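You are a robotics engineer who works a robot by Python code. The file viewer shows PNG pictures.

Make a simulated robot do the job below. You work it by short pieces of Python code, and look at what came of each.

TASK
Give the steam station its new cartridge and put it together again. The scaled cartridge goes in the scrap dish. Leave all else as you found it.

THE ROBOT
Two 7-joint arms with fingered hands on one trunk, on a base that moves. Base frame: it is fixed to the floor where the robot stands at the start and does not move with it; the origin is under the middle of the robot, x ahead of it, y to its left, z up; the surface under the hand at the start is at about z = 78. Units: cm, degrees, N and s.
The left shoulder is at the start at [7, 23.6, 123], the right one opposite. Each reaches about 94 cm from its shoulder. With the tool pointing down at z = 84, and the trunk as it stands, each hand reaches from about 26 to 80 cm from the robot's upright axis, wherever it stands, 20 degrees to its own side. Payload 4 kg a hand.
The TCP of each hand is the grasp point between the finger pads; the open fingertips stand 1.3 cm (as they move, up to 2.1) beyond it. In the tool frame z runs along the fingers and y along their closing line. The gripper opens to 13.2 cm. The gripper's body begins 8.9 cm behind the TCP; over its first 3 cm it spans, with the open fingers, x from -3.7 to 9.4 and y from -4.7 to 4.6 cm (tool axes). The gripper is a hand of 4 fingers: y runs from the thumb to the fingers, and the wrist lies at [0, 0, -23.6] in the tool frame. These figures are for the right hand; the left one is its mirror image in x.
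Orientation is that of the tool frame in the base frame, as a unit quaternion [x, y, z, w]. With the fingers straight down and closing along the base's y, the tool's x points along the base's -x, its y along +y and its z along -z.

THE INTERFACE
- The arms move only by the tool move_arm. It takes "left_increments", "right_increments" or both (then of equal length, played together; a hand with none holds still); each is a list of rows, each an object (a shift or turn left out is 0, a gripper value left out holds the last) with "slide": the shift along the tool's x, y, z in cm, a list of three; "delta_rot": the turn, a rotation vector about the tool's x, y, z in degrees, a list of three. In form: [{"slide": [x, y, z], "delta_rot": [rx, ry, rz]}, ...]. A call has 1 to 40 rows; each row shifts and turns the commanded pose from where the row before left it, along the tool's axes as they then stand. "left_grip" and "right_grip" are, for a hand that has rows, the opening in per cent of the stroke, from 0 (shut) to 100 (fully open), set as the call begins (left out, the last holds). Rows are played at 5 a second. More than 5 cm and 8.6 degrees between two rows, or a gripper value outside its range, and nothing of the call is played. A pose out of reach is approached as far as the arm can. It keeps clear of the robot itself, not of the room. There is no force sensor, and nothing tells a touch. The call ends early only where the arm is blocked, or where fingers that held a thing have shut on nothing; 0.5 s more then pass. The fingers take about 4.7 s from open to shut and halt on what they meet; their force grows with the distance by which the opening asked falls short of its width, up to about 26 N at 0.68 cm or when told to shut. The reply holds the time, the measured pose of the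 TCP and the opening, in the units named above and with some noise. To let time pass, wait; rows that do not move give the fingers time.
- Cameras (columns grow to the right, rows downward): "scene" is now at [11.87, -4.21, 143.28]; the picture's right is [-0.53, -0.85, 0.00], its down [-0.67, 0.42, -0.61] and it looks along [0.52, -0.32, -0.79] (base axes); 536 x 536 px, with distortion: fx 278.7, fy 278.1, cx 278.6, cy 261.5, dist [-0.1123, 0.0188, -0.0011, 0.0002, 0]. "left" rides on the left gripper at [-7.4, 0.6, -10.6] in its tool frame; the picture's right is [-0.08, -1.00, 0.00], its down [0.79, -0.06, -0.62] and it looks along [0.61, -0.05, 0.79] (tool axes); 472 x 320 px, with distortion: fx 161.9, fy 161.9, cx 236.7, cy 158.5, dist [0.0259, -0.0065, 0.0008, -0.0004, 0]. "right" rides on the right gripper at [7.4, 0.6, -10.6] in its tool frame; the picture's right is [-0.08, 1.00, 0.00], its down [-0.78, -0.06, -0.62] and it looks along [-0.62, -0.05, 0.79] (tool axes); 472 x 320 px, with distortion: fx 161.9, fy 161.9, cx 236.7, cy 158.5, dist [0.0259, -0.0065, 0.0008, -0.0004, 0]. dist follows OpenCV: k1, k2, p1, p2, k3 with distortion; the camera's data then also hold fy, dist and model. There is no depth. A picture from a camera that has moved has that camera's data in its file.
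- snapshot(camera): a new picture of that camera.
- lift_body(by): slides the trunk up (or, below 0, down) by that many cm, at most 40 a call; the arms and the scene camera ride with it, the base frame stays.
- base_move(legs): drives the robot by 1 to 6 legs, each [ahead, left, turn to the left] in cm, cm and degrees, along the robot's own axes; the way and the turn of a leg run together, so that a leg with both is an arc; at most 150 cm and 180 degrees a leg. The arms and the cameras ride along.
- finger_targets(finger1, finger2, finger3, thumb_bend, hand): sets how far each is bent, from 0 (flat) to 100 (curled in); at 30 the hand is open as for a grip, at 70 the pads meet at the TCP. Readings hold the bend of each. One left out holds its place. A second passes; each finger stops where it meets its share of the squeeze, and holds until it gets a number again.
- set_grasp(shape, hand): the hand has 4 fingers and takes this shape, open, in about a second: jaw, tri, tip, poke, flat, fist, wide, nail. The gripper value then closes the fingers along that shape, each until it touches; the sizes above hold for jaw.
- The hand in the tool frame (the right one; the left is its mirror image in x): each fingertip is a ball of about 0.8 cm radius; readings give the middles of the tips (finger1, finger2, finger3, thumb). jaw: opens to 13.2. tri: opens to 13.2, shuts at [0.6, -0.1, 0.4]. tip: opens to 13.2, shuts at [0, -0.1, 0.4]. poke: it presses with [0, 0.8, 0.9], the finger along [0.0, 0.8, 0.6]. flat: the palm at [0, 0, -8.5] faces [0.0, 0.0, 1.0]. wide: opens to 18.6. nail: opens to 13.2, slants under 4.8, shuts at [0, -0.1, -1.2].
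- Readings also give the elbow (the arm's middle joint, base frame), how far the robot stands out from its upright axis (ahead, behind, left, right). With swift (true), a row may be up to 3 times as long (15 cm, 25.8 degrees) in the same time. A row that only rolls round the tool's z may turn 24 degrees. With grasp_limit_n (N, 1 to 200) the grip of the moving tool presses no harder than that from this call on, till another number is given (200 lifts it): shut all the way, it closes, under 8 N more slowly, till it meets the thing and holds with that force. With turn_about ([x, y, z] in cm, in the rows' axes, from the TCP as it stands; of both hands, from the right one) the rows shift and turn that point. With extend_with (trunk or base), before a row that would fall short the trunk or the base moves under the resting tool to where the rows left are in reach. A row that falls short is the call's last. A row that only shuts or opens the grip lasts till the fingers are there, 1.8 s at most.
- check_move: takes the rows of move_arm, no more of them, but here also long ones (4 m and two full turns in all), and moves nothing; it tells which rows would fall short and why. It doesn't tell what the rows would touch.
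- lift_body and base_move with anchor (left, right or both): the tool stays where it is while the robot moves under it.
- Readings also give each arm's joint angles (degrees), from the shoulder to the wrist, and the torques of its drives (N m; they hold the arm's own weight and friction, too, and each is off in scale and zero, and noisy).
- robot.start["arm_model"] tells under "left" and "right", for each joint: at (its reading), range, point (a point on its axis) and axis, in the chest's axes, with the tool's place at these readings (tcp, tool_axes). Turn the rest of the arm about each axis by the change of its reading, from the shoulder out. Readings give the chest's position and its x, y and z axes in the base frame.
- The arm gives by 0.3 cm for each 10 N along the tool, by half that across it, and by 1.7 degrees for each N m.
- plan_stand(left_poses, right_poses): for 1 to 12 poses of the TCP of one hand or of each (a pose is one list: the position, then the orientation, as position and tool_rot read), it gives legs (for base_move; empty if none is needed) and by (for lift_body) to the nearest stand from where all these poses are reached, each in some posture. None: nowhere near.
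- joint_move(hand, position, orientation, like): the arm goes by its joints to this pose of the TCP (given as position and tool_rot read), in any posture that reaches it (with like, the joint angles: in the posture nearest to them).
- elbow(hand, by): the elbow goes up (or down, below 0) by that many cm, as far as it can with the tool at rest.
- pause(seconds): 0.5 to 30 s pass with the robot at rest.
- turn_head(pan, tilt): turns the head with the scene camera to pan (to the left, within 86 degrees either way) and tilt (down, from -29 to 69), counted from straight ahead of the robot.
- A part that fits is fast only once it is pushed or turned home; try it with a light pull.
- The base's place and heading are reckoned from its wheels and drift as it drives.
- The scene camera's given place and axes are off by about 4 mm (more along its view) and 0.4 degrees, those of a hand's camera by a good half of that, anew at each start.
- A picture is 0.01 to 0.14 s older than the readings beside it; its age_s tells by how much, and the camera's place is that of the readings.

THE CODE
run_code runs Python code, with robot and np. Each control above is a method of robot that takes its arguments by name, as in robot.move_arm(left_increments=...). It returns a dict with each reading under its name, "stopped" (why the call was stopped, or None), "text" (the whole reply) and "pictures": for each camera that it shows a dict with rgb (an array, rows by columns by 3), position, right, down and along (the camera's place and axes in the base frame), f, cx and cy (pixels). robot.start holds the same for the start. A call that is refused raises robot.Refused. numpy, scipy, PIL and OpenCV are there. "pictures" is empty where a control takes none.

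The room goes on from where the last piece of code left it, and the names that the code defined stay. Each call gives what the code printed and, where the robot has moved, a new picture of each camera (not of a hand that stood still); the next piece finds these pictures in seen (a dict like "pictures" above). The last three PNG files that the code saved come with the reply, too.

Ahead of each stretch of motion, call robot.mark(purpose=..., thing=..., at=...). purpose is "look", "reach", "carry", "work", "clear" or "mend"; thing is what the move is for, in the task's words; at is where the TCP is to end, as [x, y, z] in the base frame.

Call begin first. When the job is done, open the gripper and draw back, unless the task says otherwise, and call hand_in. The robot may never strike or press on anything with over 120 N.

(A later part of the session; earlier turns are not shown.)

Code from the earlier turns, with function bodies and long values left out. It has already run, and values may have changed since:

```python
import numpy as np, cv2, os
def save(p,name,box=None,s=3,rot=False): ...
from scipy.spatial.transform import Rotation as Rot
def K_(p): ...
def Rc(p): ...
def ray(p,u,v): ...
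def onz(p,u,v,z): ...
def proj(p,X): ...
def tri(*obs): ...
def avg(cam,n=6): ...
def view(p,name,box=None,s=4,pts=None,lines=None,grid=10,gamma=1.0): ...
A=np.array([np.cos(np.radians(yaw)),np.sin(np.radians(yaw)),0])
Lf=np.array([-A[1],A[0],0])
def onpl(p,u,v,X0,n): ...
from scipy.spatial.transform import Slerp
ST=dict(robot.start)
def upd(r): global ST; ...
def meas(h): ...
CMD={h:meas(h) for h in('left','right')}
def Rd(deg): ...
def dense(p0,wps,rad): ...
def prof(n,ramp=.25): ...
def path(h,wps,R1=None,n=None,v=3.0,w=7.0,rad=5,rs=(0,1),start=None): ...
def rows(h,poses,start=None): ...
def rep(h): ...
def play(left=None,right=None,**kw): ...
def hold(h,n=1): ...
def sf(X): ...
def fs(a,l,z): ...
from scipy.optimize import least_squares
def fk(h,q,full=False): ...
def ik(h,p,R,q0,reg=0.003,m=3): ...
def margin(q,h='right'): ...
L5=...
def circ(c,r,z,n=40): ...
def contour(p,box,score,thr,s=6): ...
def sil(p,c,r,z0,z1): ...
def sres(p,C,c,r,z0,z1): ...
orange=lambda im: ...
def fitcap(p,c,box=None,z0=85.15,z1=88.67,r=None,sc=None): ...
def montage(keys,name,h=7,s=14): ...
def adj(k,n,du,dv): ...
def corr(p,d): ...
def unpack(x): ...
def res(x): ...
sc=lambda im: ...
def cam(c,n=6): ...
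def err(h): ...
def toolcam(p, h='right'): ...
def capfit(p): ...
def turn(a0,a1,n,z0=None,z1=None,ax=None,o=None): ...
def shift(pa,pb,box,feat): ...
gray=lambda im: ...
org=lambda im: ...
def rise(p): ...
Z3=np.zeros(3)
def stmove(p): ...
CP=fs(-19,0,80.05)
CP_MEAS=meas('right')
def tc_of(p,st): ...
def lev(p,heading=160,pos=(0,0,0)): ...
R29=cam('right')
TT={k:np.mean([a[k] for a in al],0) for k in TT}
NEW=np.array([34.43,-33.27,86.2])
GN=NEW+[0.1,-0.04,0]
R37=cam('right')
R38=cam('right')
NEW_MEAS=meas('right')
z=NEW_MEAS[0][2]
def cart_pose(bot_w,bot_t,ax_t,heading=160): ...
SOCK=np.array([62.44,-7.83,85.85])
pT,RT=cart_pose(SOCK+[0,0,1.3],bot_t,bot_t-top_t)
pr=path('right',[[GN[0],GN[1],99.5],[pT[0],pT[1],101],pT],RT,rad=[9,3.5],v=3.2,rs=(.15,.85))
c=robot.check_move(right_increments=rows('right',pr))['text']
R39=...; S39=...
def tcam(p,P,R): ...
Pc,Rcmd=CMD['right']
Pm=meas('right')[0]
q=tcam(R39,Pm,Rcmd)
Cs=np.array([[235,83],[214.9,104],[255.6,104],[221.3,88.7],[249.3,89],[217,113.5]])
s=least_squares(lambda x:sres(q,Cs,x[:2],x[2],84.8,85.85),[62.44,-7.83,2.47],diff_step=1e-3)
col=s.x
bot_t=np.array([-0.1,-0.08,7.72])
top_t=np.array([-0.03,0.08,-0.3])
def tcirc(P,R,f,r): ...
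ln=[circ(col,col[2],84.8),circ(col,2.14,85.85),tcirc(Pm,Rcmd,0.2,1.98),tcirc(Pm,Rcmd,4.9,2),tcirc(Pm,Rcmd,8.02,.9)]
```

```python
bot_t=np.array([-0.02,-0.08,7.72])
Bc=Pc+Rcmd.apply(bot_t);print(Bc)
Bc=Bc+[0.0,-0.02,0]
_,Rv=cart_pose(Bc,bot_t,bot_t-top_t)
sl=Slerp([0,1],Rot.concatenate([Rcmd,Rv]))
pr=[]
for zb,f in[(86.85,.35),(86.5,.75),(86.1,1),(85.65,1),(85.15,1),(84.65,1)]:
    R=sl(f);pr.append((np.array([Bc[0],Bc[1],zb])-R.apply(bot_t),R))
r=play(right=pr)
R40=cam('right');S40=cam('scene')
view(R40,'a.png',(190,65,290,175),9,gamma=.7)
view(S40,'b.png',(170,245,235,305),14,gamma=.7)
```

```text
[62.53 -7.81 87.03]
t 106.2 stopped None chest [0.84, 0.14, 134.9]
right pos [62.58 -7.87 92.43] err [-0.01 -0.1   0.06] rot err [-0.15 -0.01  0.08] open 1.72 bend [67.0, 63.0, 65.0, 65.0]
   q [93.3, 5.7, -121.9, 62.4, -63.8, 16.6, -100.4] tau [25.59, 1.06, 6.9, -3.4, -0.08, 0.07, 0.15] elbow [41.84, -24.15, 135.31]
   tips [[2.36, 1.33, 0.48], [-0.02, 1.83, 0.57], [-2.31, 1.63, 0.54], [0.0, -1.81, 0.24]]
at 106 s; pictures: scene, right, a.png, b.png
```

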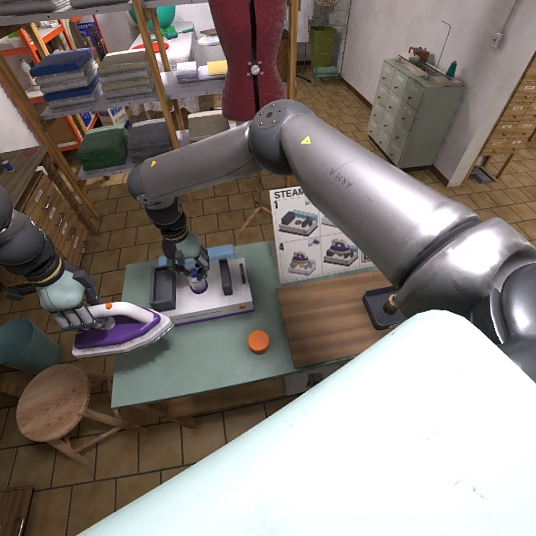

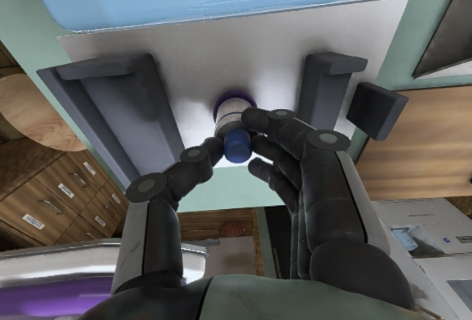

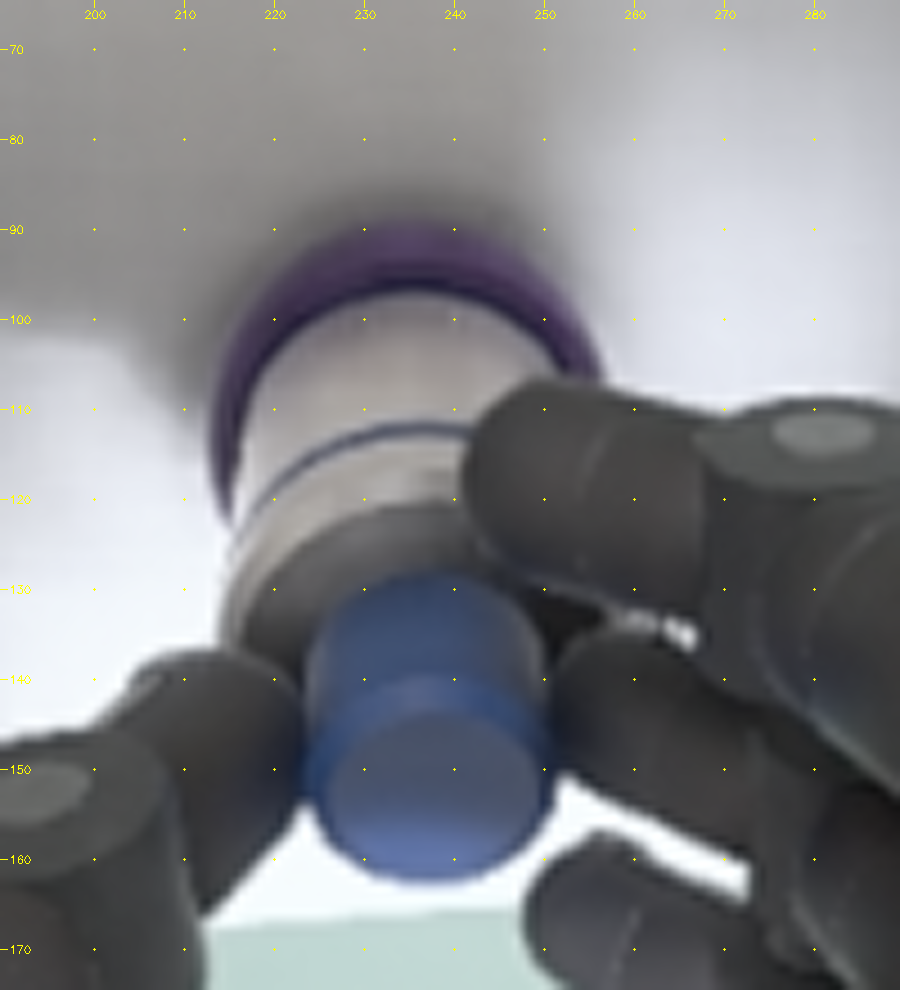

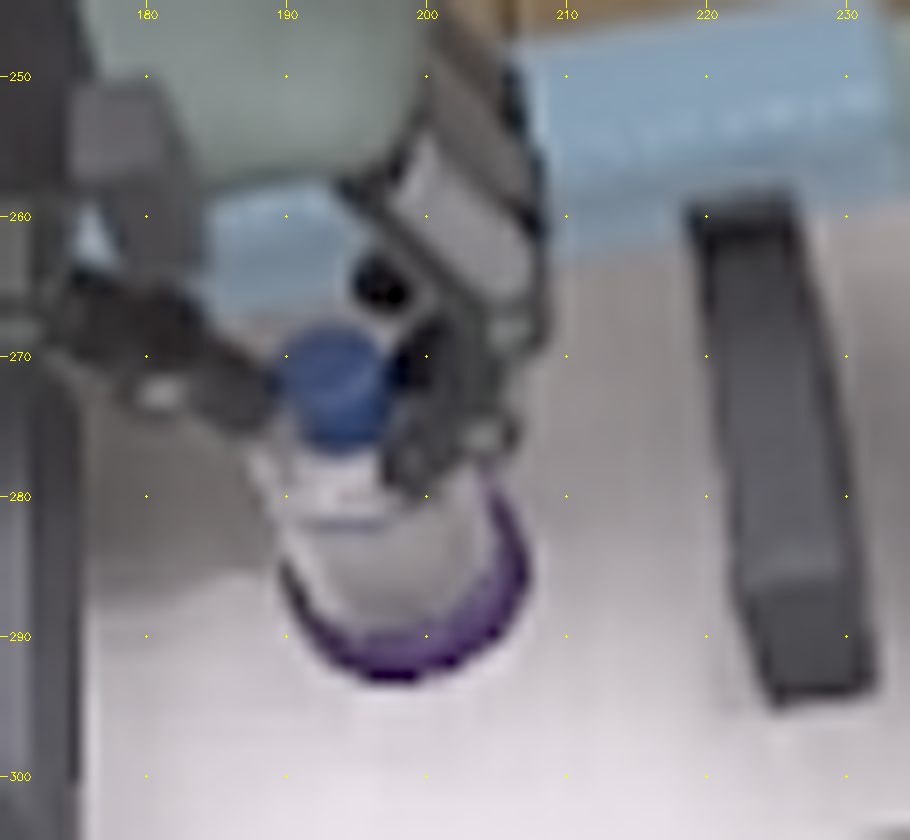

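```python
p=CMD['right'][0].copy();p[2]=87.25;p[0]-=.04
robot.mark(purpose='work',thing='new cartridge',at=[float(v) for v in p])
r=play(right=path('right',[p],n=7))
R41=cam('right');S41=cam('scene')
view(R41,'a.png',(190,85,290,185),9,gamma=.7)
view(R29,'b.png',(190,85,290,185),9,gamma=.7)
```

```text
t 107.9 stopped None chest [0.79, 0.16, 134.91]
right pos [62.55 -7.86 87.47] err [ 0.   -0.09  0.22] rot err [-0.17 -0.13  0.08] open 1.58 bend [67.0, 64.0, 65.0, 65.0]
   q [87.8, 3.3, -124.2, 56.5, -60.2, 15.8, -102.0] tau [24.19, 0.87, 5.53, -2.66, -0.04, 0.03, 0.13] elbow [42.03, -22.97, 131.85]
   tips [[2.36, 1.33, 0.48], [-0.03, 1.8, 0.47], [-2.31, 1.63, 0.54], [-0.01, -1.91, 0.43]]
at 108 s; pictures: scene, right, a.png, b.png
```

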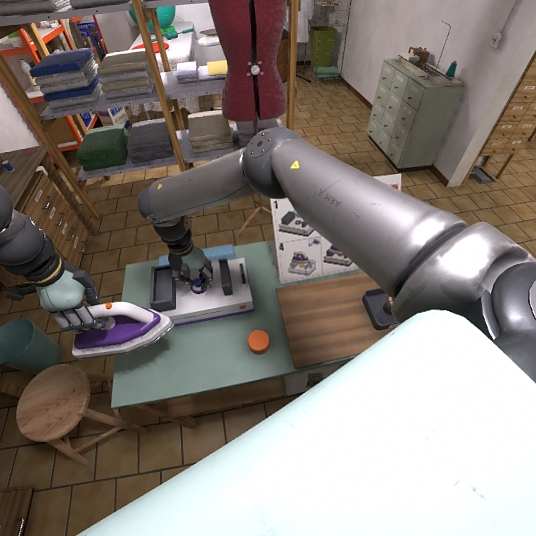

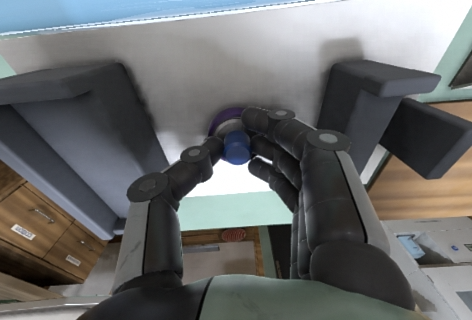

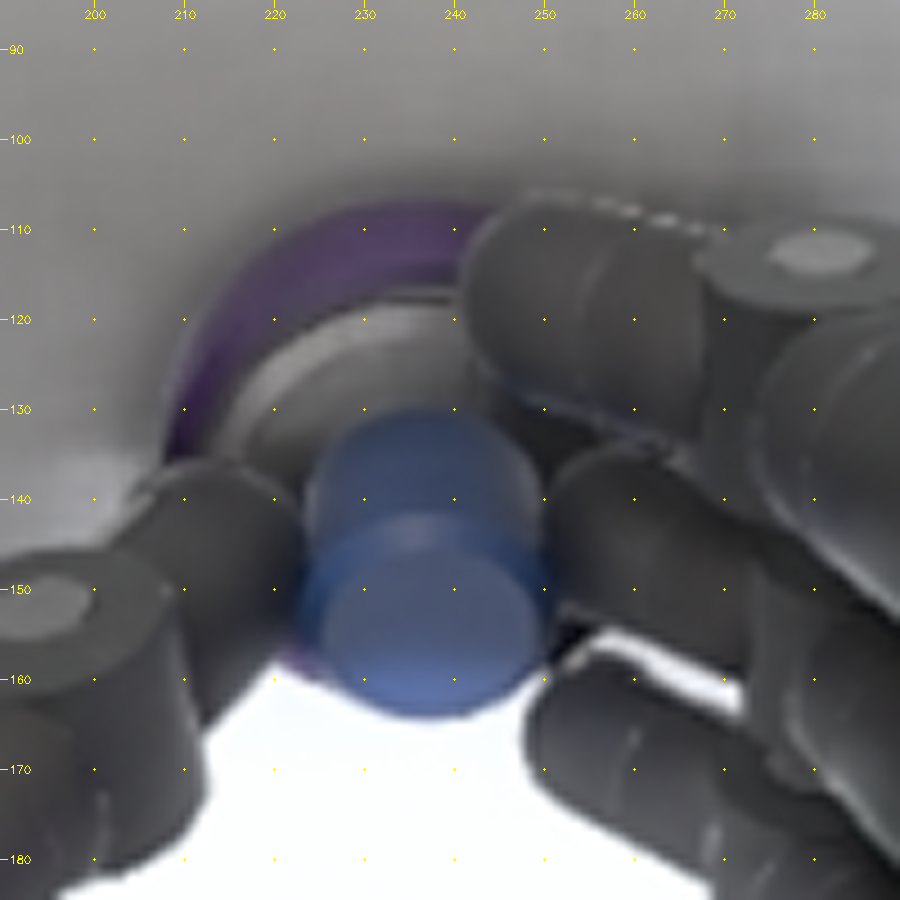

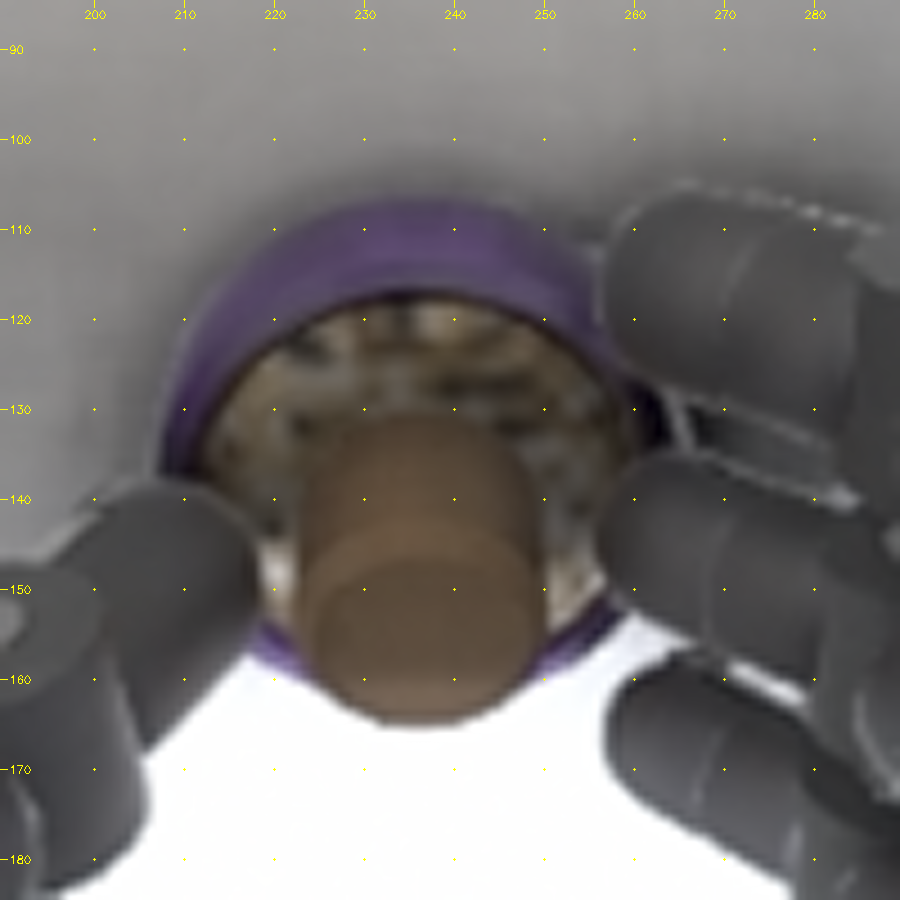

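```python
p=CMD['right'][0].copy();p[2]=86.55
r=play(right=path('right',[p],n=3))
R42=cam('right')
p=p.copy();p[2]=87.3
robot.mark(purpose='clear',thing='new cartridge',at=[float(p[0]),float(p[1]),93.0])
r=play(right=path('right',[p],n=2)+[(p,CMD['right'][1])],right_grip=55)
R43=cam('right');S43=cam('scene');L43=cam('left')
view(R42,'a.png',(190,85,290,185),9,gamma=.7)
view(R43,'b.png',(190,85,290,185),9,gamma=.7)
x=CP_MEAS[0];view(S43,'c.png',(235,320,285,365),16,lines=[circ(x,3,78),circ(x,3,81.45)])
```

```text
t 109.0 stopped None chest [0.44, 0.0, 134.97]
right pos [62.62 -7.68 87.2 ] err [0.07 0.09 0.65] rot err [-0.06 -0.15  0.08] open 1.77 bend [67.0, 64.0, 66.0, 65.0]
   q [87.4, 2.7, -124.5, 55.3, -60.1, 16.1, -102.3] tau [16.79, 0.37, 2.79, -2.97, 0.5, -0.13, 0.03] elbow [41.61, -22.55, 131.78]
   tips [[2.36, 1.33, 0.48], [0.01, 1.9, 0.46], [-2.31, 1.63, 0.54], [0.0, -1.68, 0.29]]
t 110.1 stopped None chest [0.72, 0.08, 134.93]
right pos [62.64 -7.7  87.54] err [0.09 0.07 0.24] rot err [-0.15 -0.01  0.08] open 3.49 bend [61.0, 58.0, 60.0, 60.0]
   q [87.8, 3.2, -124.2, 56.3, -60.3, 15.9, -102.0] tau [24.78, 0.28, 6.09, -3.34, -0.07, 0.24, 0.07] elbow [41.91, -22.81, 131.88]
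   tips [[2.3, 2.33, 0.48], [-0.03, 2.79, 0.43], [-2.23, 2.47, 0.47], [-0.05, -2.67, 0.31]]
at 111 s; pictures: scene, right, a.png, b.png, c.png
```

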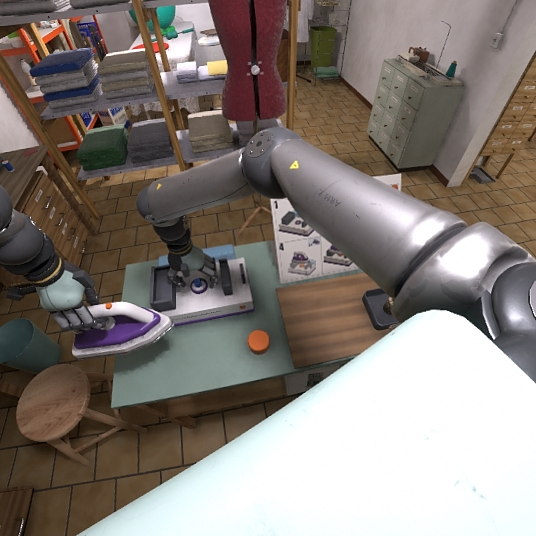

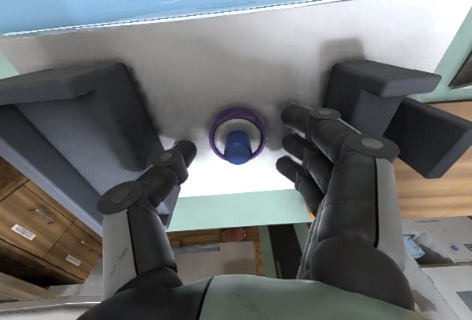

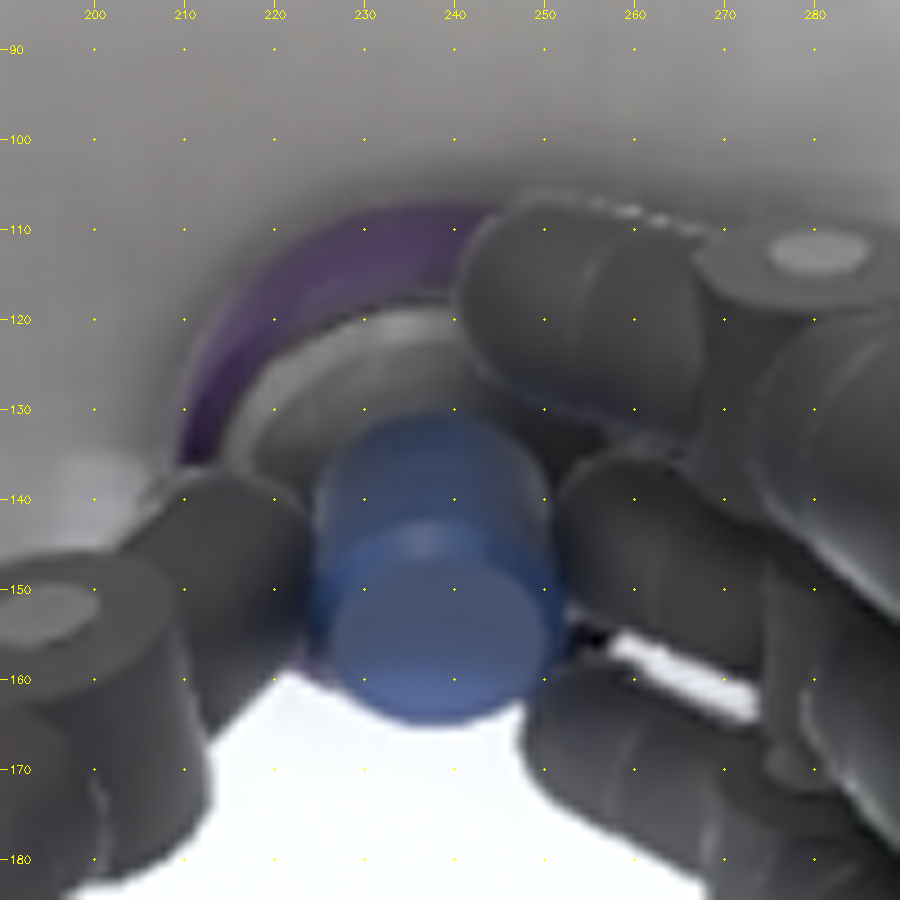

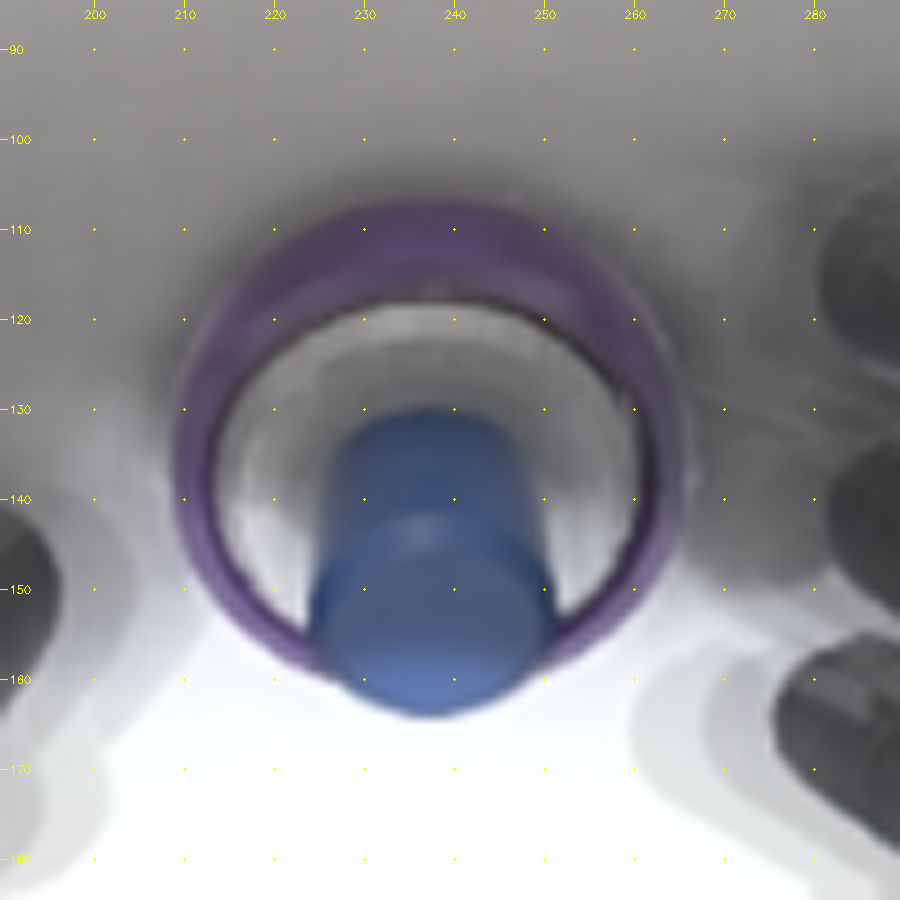

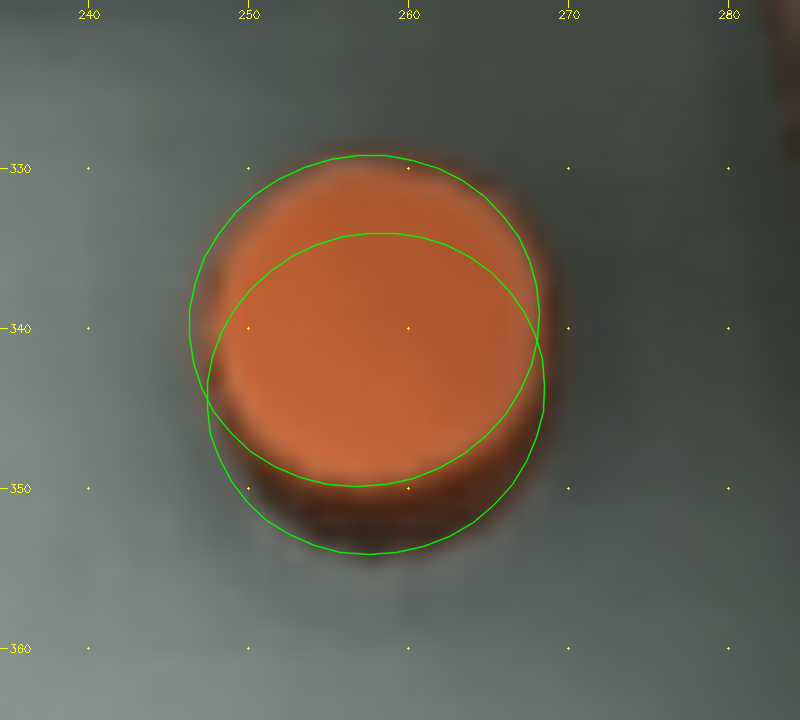

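```python
GP=CP+[0.04,-0.03,0.15]
robot.mark(purpose='reach',thing='orange cap over the cartridge',at=[float(v) for v in GP])
p=CMD['right'][0]
pr=path('right',[[p[0],p[1],94.5],[GP[0],GP[1],92.5],GP],Rd(160),rad=[3,7],v=3.2)
r=play(right=pr,right_grip=55)
R44=cam('right');L44=cam('left')
z=meas('right')[0][2]
view(lev(R44),'a.png',(170,85,310,200),7,gamma=.6,lines=[circ(Z3,2.97,-2.22),circ(Z3,2.97,1.2)])
print('iron creep px',shift(L5,L44,(228,192,246,210),gray),shift(L5,L44,(222,20,272,45),gray))
view(L44,'b.png',None,3,grid=20)
```

```text
t 115.0 stopped None chest [0.57, 0.03, 134.76]
right pos [ 39.91 -14.85  80.25] err [-0.14  0.06  0.05] rot err [-0.11  0.02  0.08] open 7.13 bend [48.0, 48.0, 48.0, 49.0]
   q [81.3, 28.4, -125.2, 107.2, -53.8, -18.6, -84.8] tau [18.2, 1.24, 7.06, 1.71, -0.12, 0.25, 0.15] elbow [38.1, -37.84, 128.19]
   tips [[2.31, 4.35, 0.47], [0.04, 4.4, 0.51], [-2.25, 4.36, 0.45], [0.02, -4.4, 0.31]]
iron creep px [0.6  0.14] [-0.37  0.31]
at 115 s; pictures: scene, right, a.png, b.png
```

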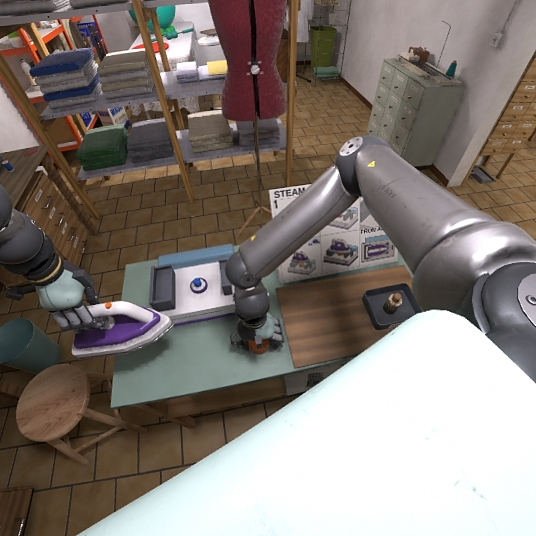

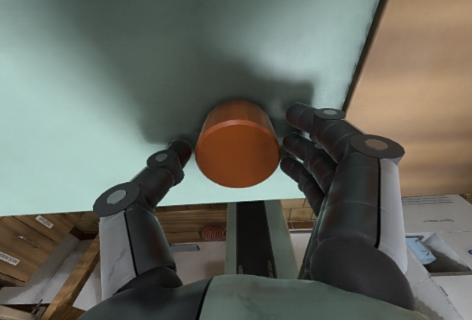

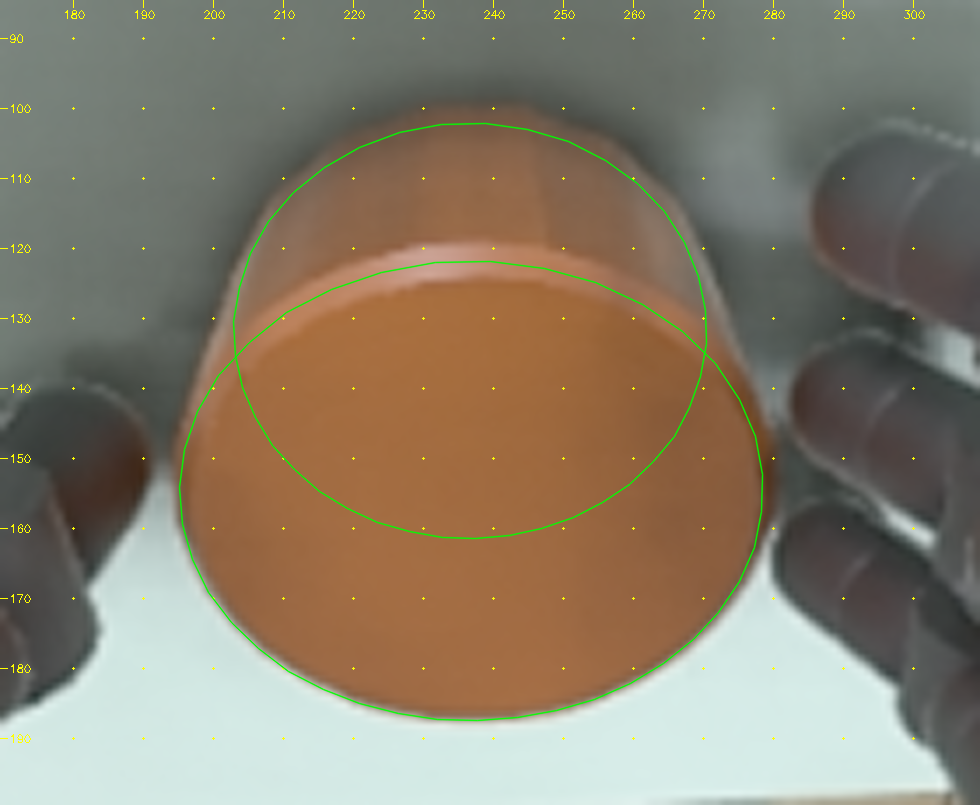

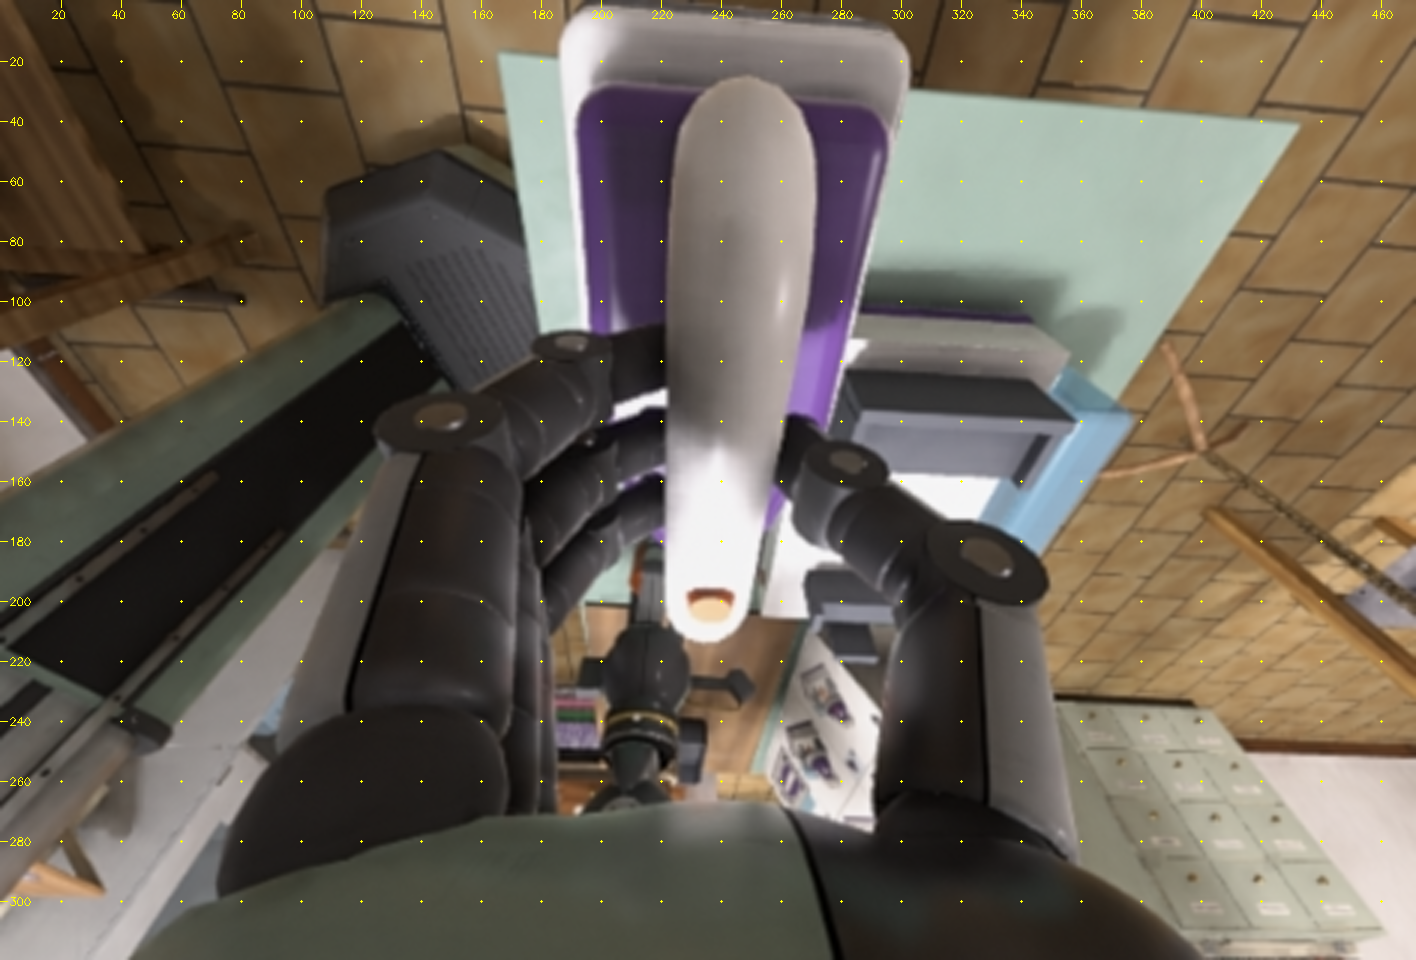

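```python
GP2=GP+0.12*A-0.05*Lf
r=play(right=[(GP2,Rd(160))]*2,right_grip=0)
r=play(right=hold('right'),right_grip=0)
R45=cam('right')
view(lev(R45),'a.png',(170,85,310,200),6,gamma=.6,lines=[circ(Z3,2.97,-2.22),circ(Z3,2.97,1.2)])
AX=np.array([62.44,-7.85,0])
pr=path('right',[[GP2[0],GP2[1],93.5],[AX[0],AX[1],95.5],[AX[0],AX[1],90.2]],Rd(236),rad=[7,3],v=2.9,rs=(.15,.9))
c=robot.check_move(right_increments=rows('right',pr))['text'];print(c)
if 'every row' in c and 4.3<ST['right_opening']<5.2:
    robot.mark(purpose='carry',thing='orange cap over the cartridge',at=[62.44,-7.85,87.8])
    r=play(right=pr)
    R46=cam('right');S46=cam('scene')
    z=meas('right')[0][2]
    view(lev(R46),'b.png',(170,75,310,200),7,gamma=.6,lines=[circ(Z3,2.97,-2.22),circ(Z3,2.97,1.2),circ(Z3,2.47,84.8-z)])
    view(S46,'c.png',(170,250,235,305),14,gamma=.7)
```

```text
t 115.9 stopped None chest [0.56, 0.01, 134.76]
right pos [ 39.98 -14.9   80.21] err [-0.17  0.1   0.01] rot err [-0.11  0.02  0.08] open 5.69 bend [53.0, 53.0, 53.0, 53.0]
   q [81.4, 28.6, -125.3, 107.2, -53.7, -18.4, -85.1] tau [18.27, 0.84, 6.79, 1.47, -0.05, 0.14, 0.13] elbow [38.36, -37.78, 128.14]
   tips [[2.25, 3.63, 0.55], [-0.03, 3.59, 0.5], [-2.31, 3.59, 0.51], [0.02, -3.75, 0.35]]
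t 116.6 stopped None chest [0.56, 0.01, 134.75]
right pos [ 39.97 -14.91  80.23] err [-0.18  0.09  0.03] rot err [-0.11  0.02  0.08] open 5.15 bend [58.0, 53.0, 58.0, 52.0]
   q [81.4, 28.6, -125.2, 107.2, -53.8, -18.4, -85.1] tau [18.48, 1.06, 6.62, 1.58, 0.04, 0.18, 0.07] elbow [38.36, -37.78, 128.14]
   tips [[2.29, 2.72, 0.53], [-0.03, 3.59, 0.5], [-2.32, 2.78, 0.42], [0.09, -3.87, 0.38]]
every row is in reach
right fingertips at the last pose, as now bent (base frame): [[65.9, -7.5, 89.9], [65.4, -9.9, 89.9], [63.3, -11.3, 89.9], [59.1, -5.7, 90.0]]
t 121.6 stopped None chest [0.85, 0.02, 135.04]
right pos [62.45 -7.8  90.32] err [0.01 0.05 0.12] rot err [-0.09 -0.31 -0.05] open 4.63 bend [59.0, 54.0, 59.0, 54.0]
   q [95.2, 4.2, -131.4, 65.2, -53.3, 20.4, -169.8] tau [24.06, 0.96, 5.81, -4.38, 0.06, 0.2, 0.09] elbow [41.97, -23.74, 136.01]
   tips [[2.33, 2.62, 0.55], [-0.04, 3.36, 0.44], [-2.3, 2.64, 0.48], [0.02, -3.61, 0.33]]
at 122 s; pictures: scene, right, a.png, b.png, c.png
```

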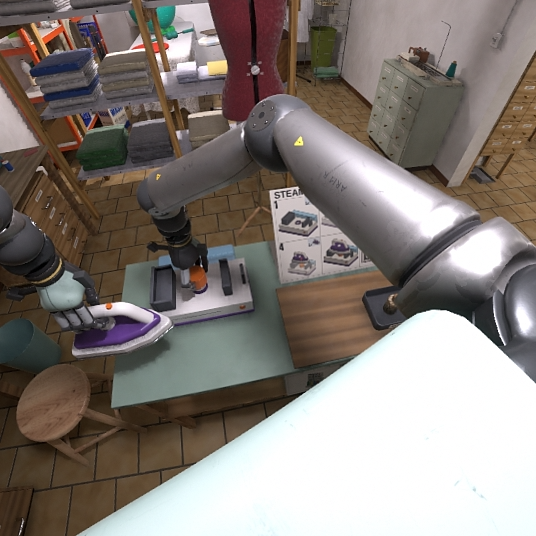

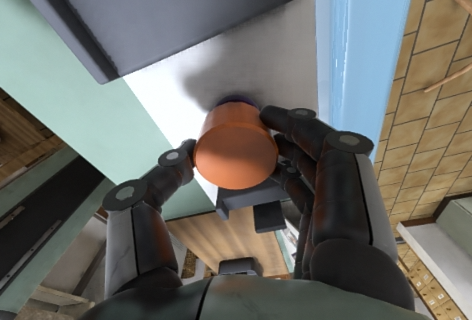

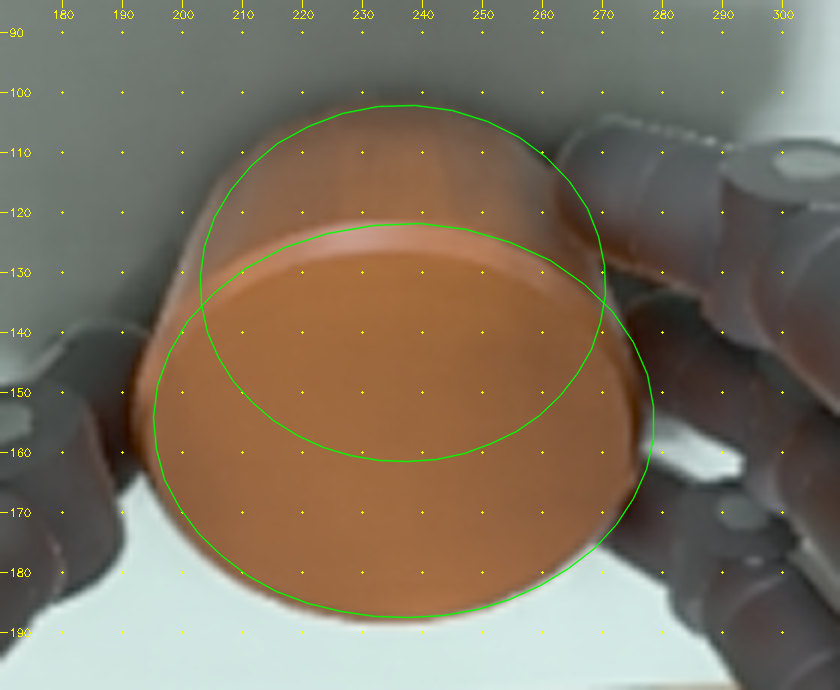

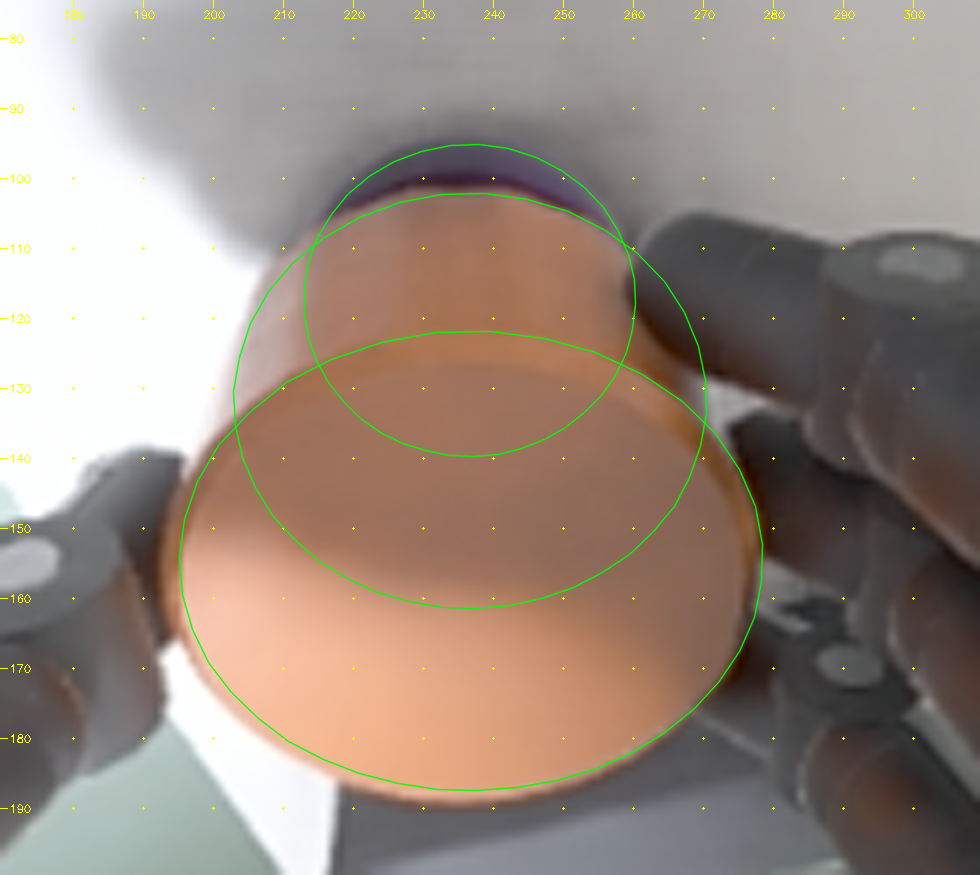

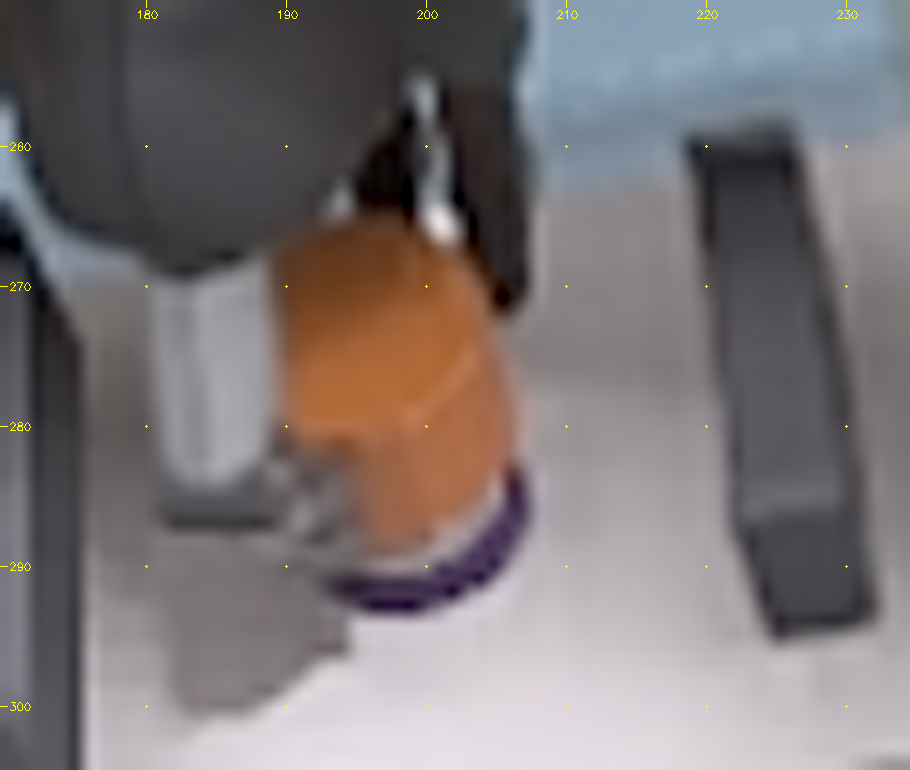

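```python
AX=AX+[0.04,-0.03,0]
r=play(right=path('right',[[AX[0],AX[1],87.45]],n=6))
R47=cam('right');S47=cam('scene')
z=meas('right')[0][2]
view(lev(R47),'b.png',(170,75,310,200),7,gamma=.6,lines=[circ(Z3,2.97,-2.22),circ(Z3,2.97,1.2)])
view(S47,'c.png',(175,260,240,310),14)
```

```text
t 123.1 stopped None chest [0.74, 0.05, 135.09]
right pos [62.51 -7.84 87.78] err [0.03 0.04 0.33] rot err [-0.09 -0.31 -0.05] open 4.63 bend [60.0, 55.0, 59.0, 54.0]
   q [92.1, 3.1, -132.7, 62.1, -51.5, 19.9, -170.5] tau [24.81, 1.31, 4.61, -3.85, -0.54, 0.15, 0.12] elbow [41.96, -23.22, 134.45]
   tips [[2.32, 2.47, 0.45], [-0.04, 3.36, 0.44], [-2.3, 2.41, 0.46], [0.02, -3.61, 0.33]]
at 123 s; pictures: scene, right, b.png, c.png
```

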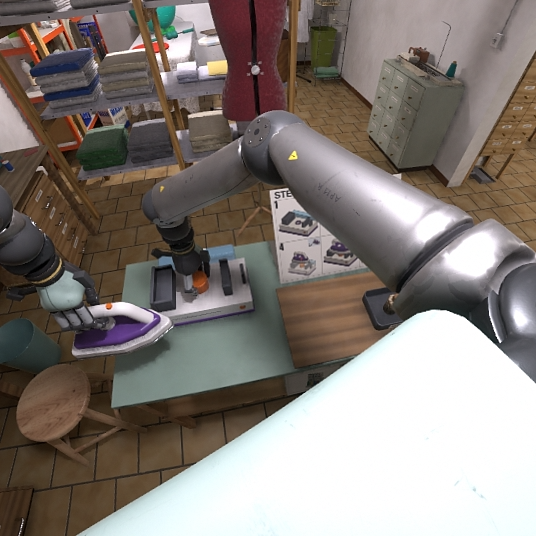

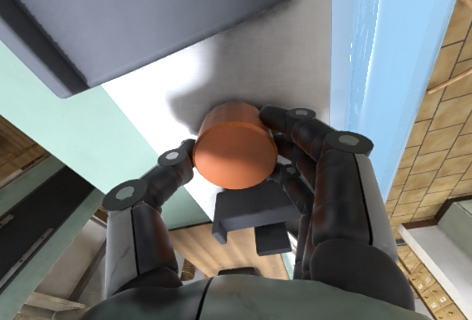

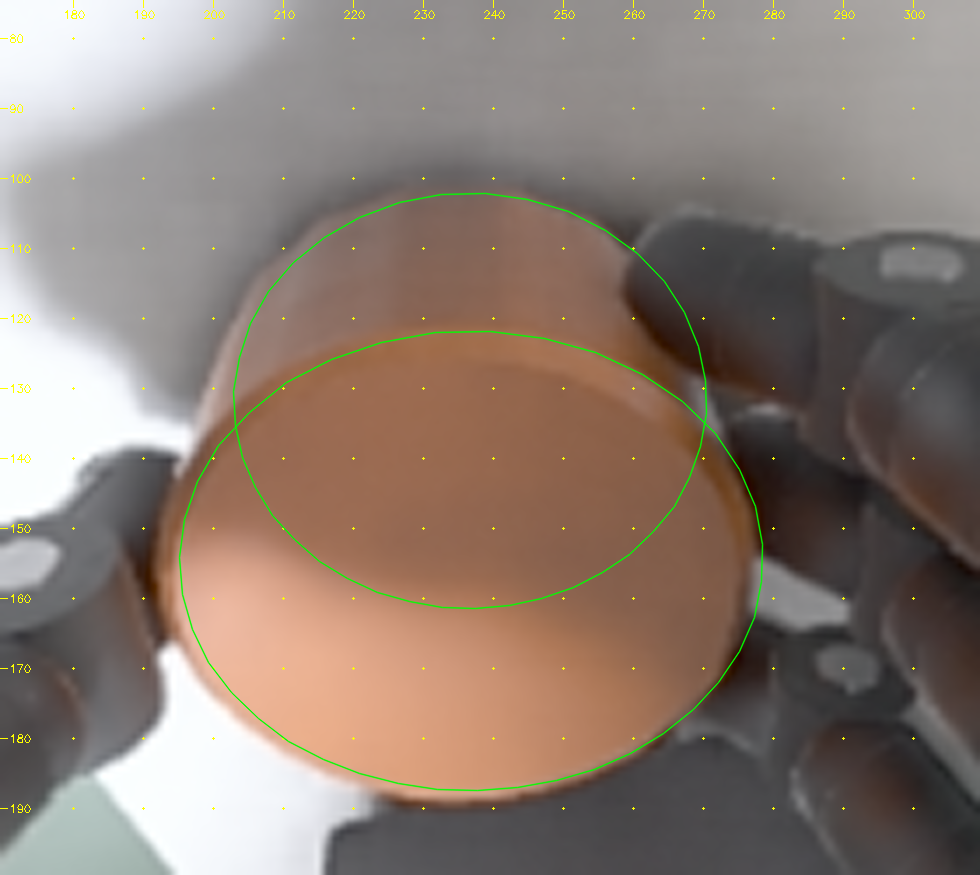

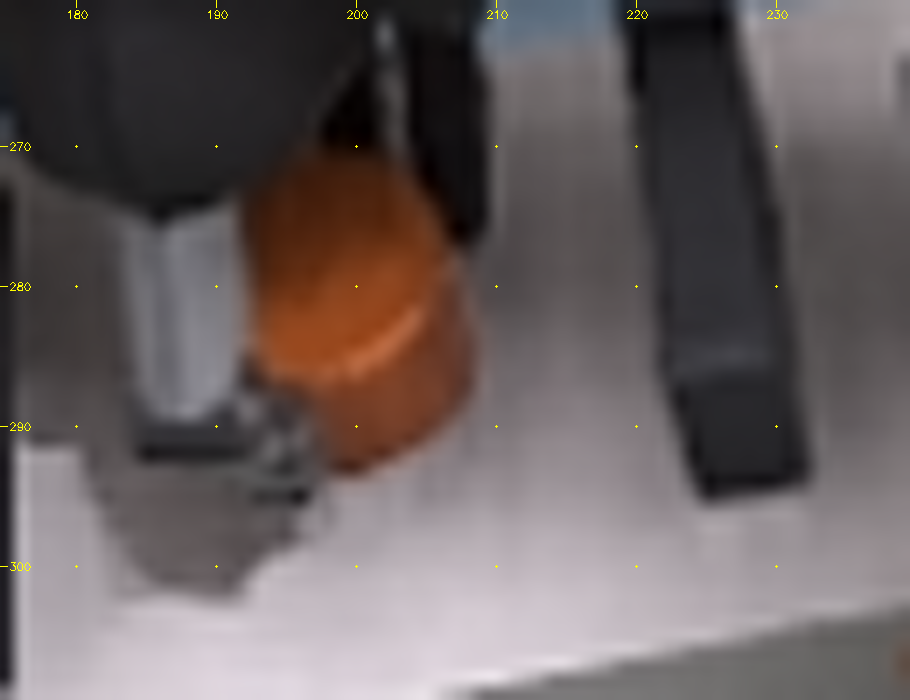

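```python
off=Rd(70).apply([0,-0.1,0]);AX=CMD['right'][0]+Rd(236).apply([0,-0.1,0]);print(AX)
pr=turn(236,-122,26,87.45,87.02)
c=robot.check_move(right_increments=rows('right',pr))['text'];print(c)
if 'every row' in c:
    robot.mark(purpose='work',thing='orange cap over the cartridge',at=[62.42,-7.85,87.0])
    r=play(right=pr)
    R48=cam('right');S48=cam('scene')
    view(lev(R48),'b.png',(170,75,310,200),7,gamma=.6,lines=[circ(Z3,2.97,-2.22),circ(Z3,2.97,1.2)])
    view(S48,'c.png',(175,260,240,310),14)
```

```text
[62.4  -7.82 87.45]
every row is in reach
right fingertips at the last pose, as now bent (base frame): [[65.7, -7.2, 86.7], [65.3, -9.7, 86.7], [63.3, -11.1, 86.7], [59.4, -6.0, 86.9]]
t 128.6 stopped None chest [0.68, 0.06, 134.9]
right pos [62.44 -7.84 87.32] err [-0.04  0.04  0.3 ] rot err [ 0.    0.   -0.26] open 4.64 bend [60.0, 55.0, 60.0, 54.0]
   q [70.7, 7.4, -81.1, 46.6, -80.7, -18.2, 158.3] tau [21.45, -0.12, 5.27, 1.04, -0.47, 0.26, 0.15] elbow [39.96, -25.08, 124.13]
   tips [[2.32, 2.47, 0.45], [0.05, 3.3, 0.45], [-2.3, 2.41, 0.46], [-0.02, -3.57, 0.38]]
at 129 s; pictures: scene, right, b.png, c.png
```

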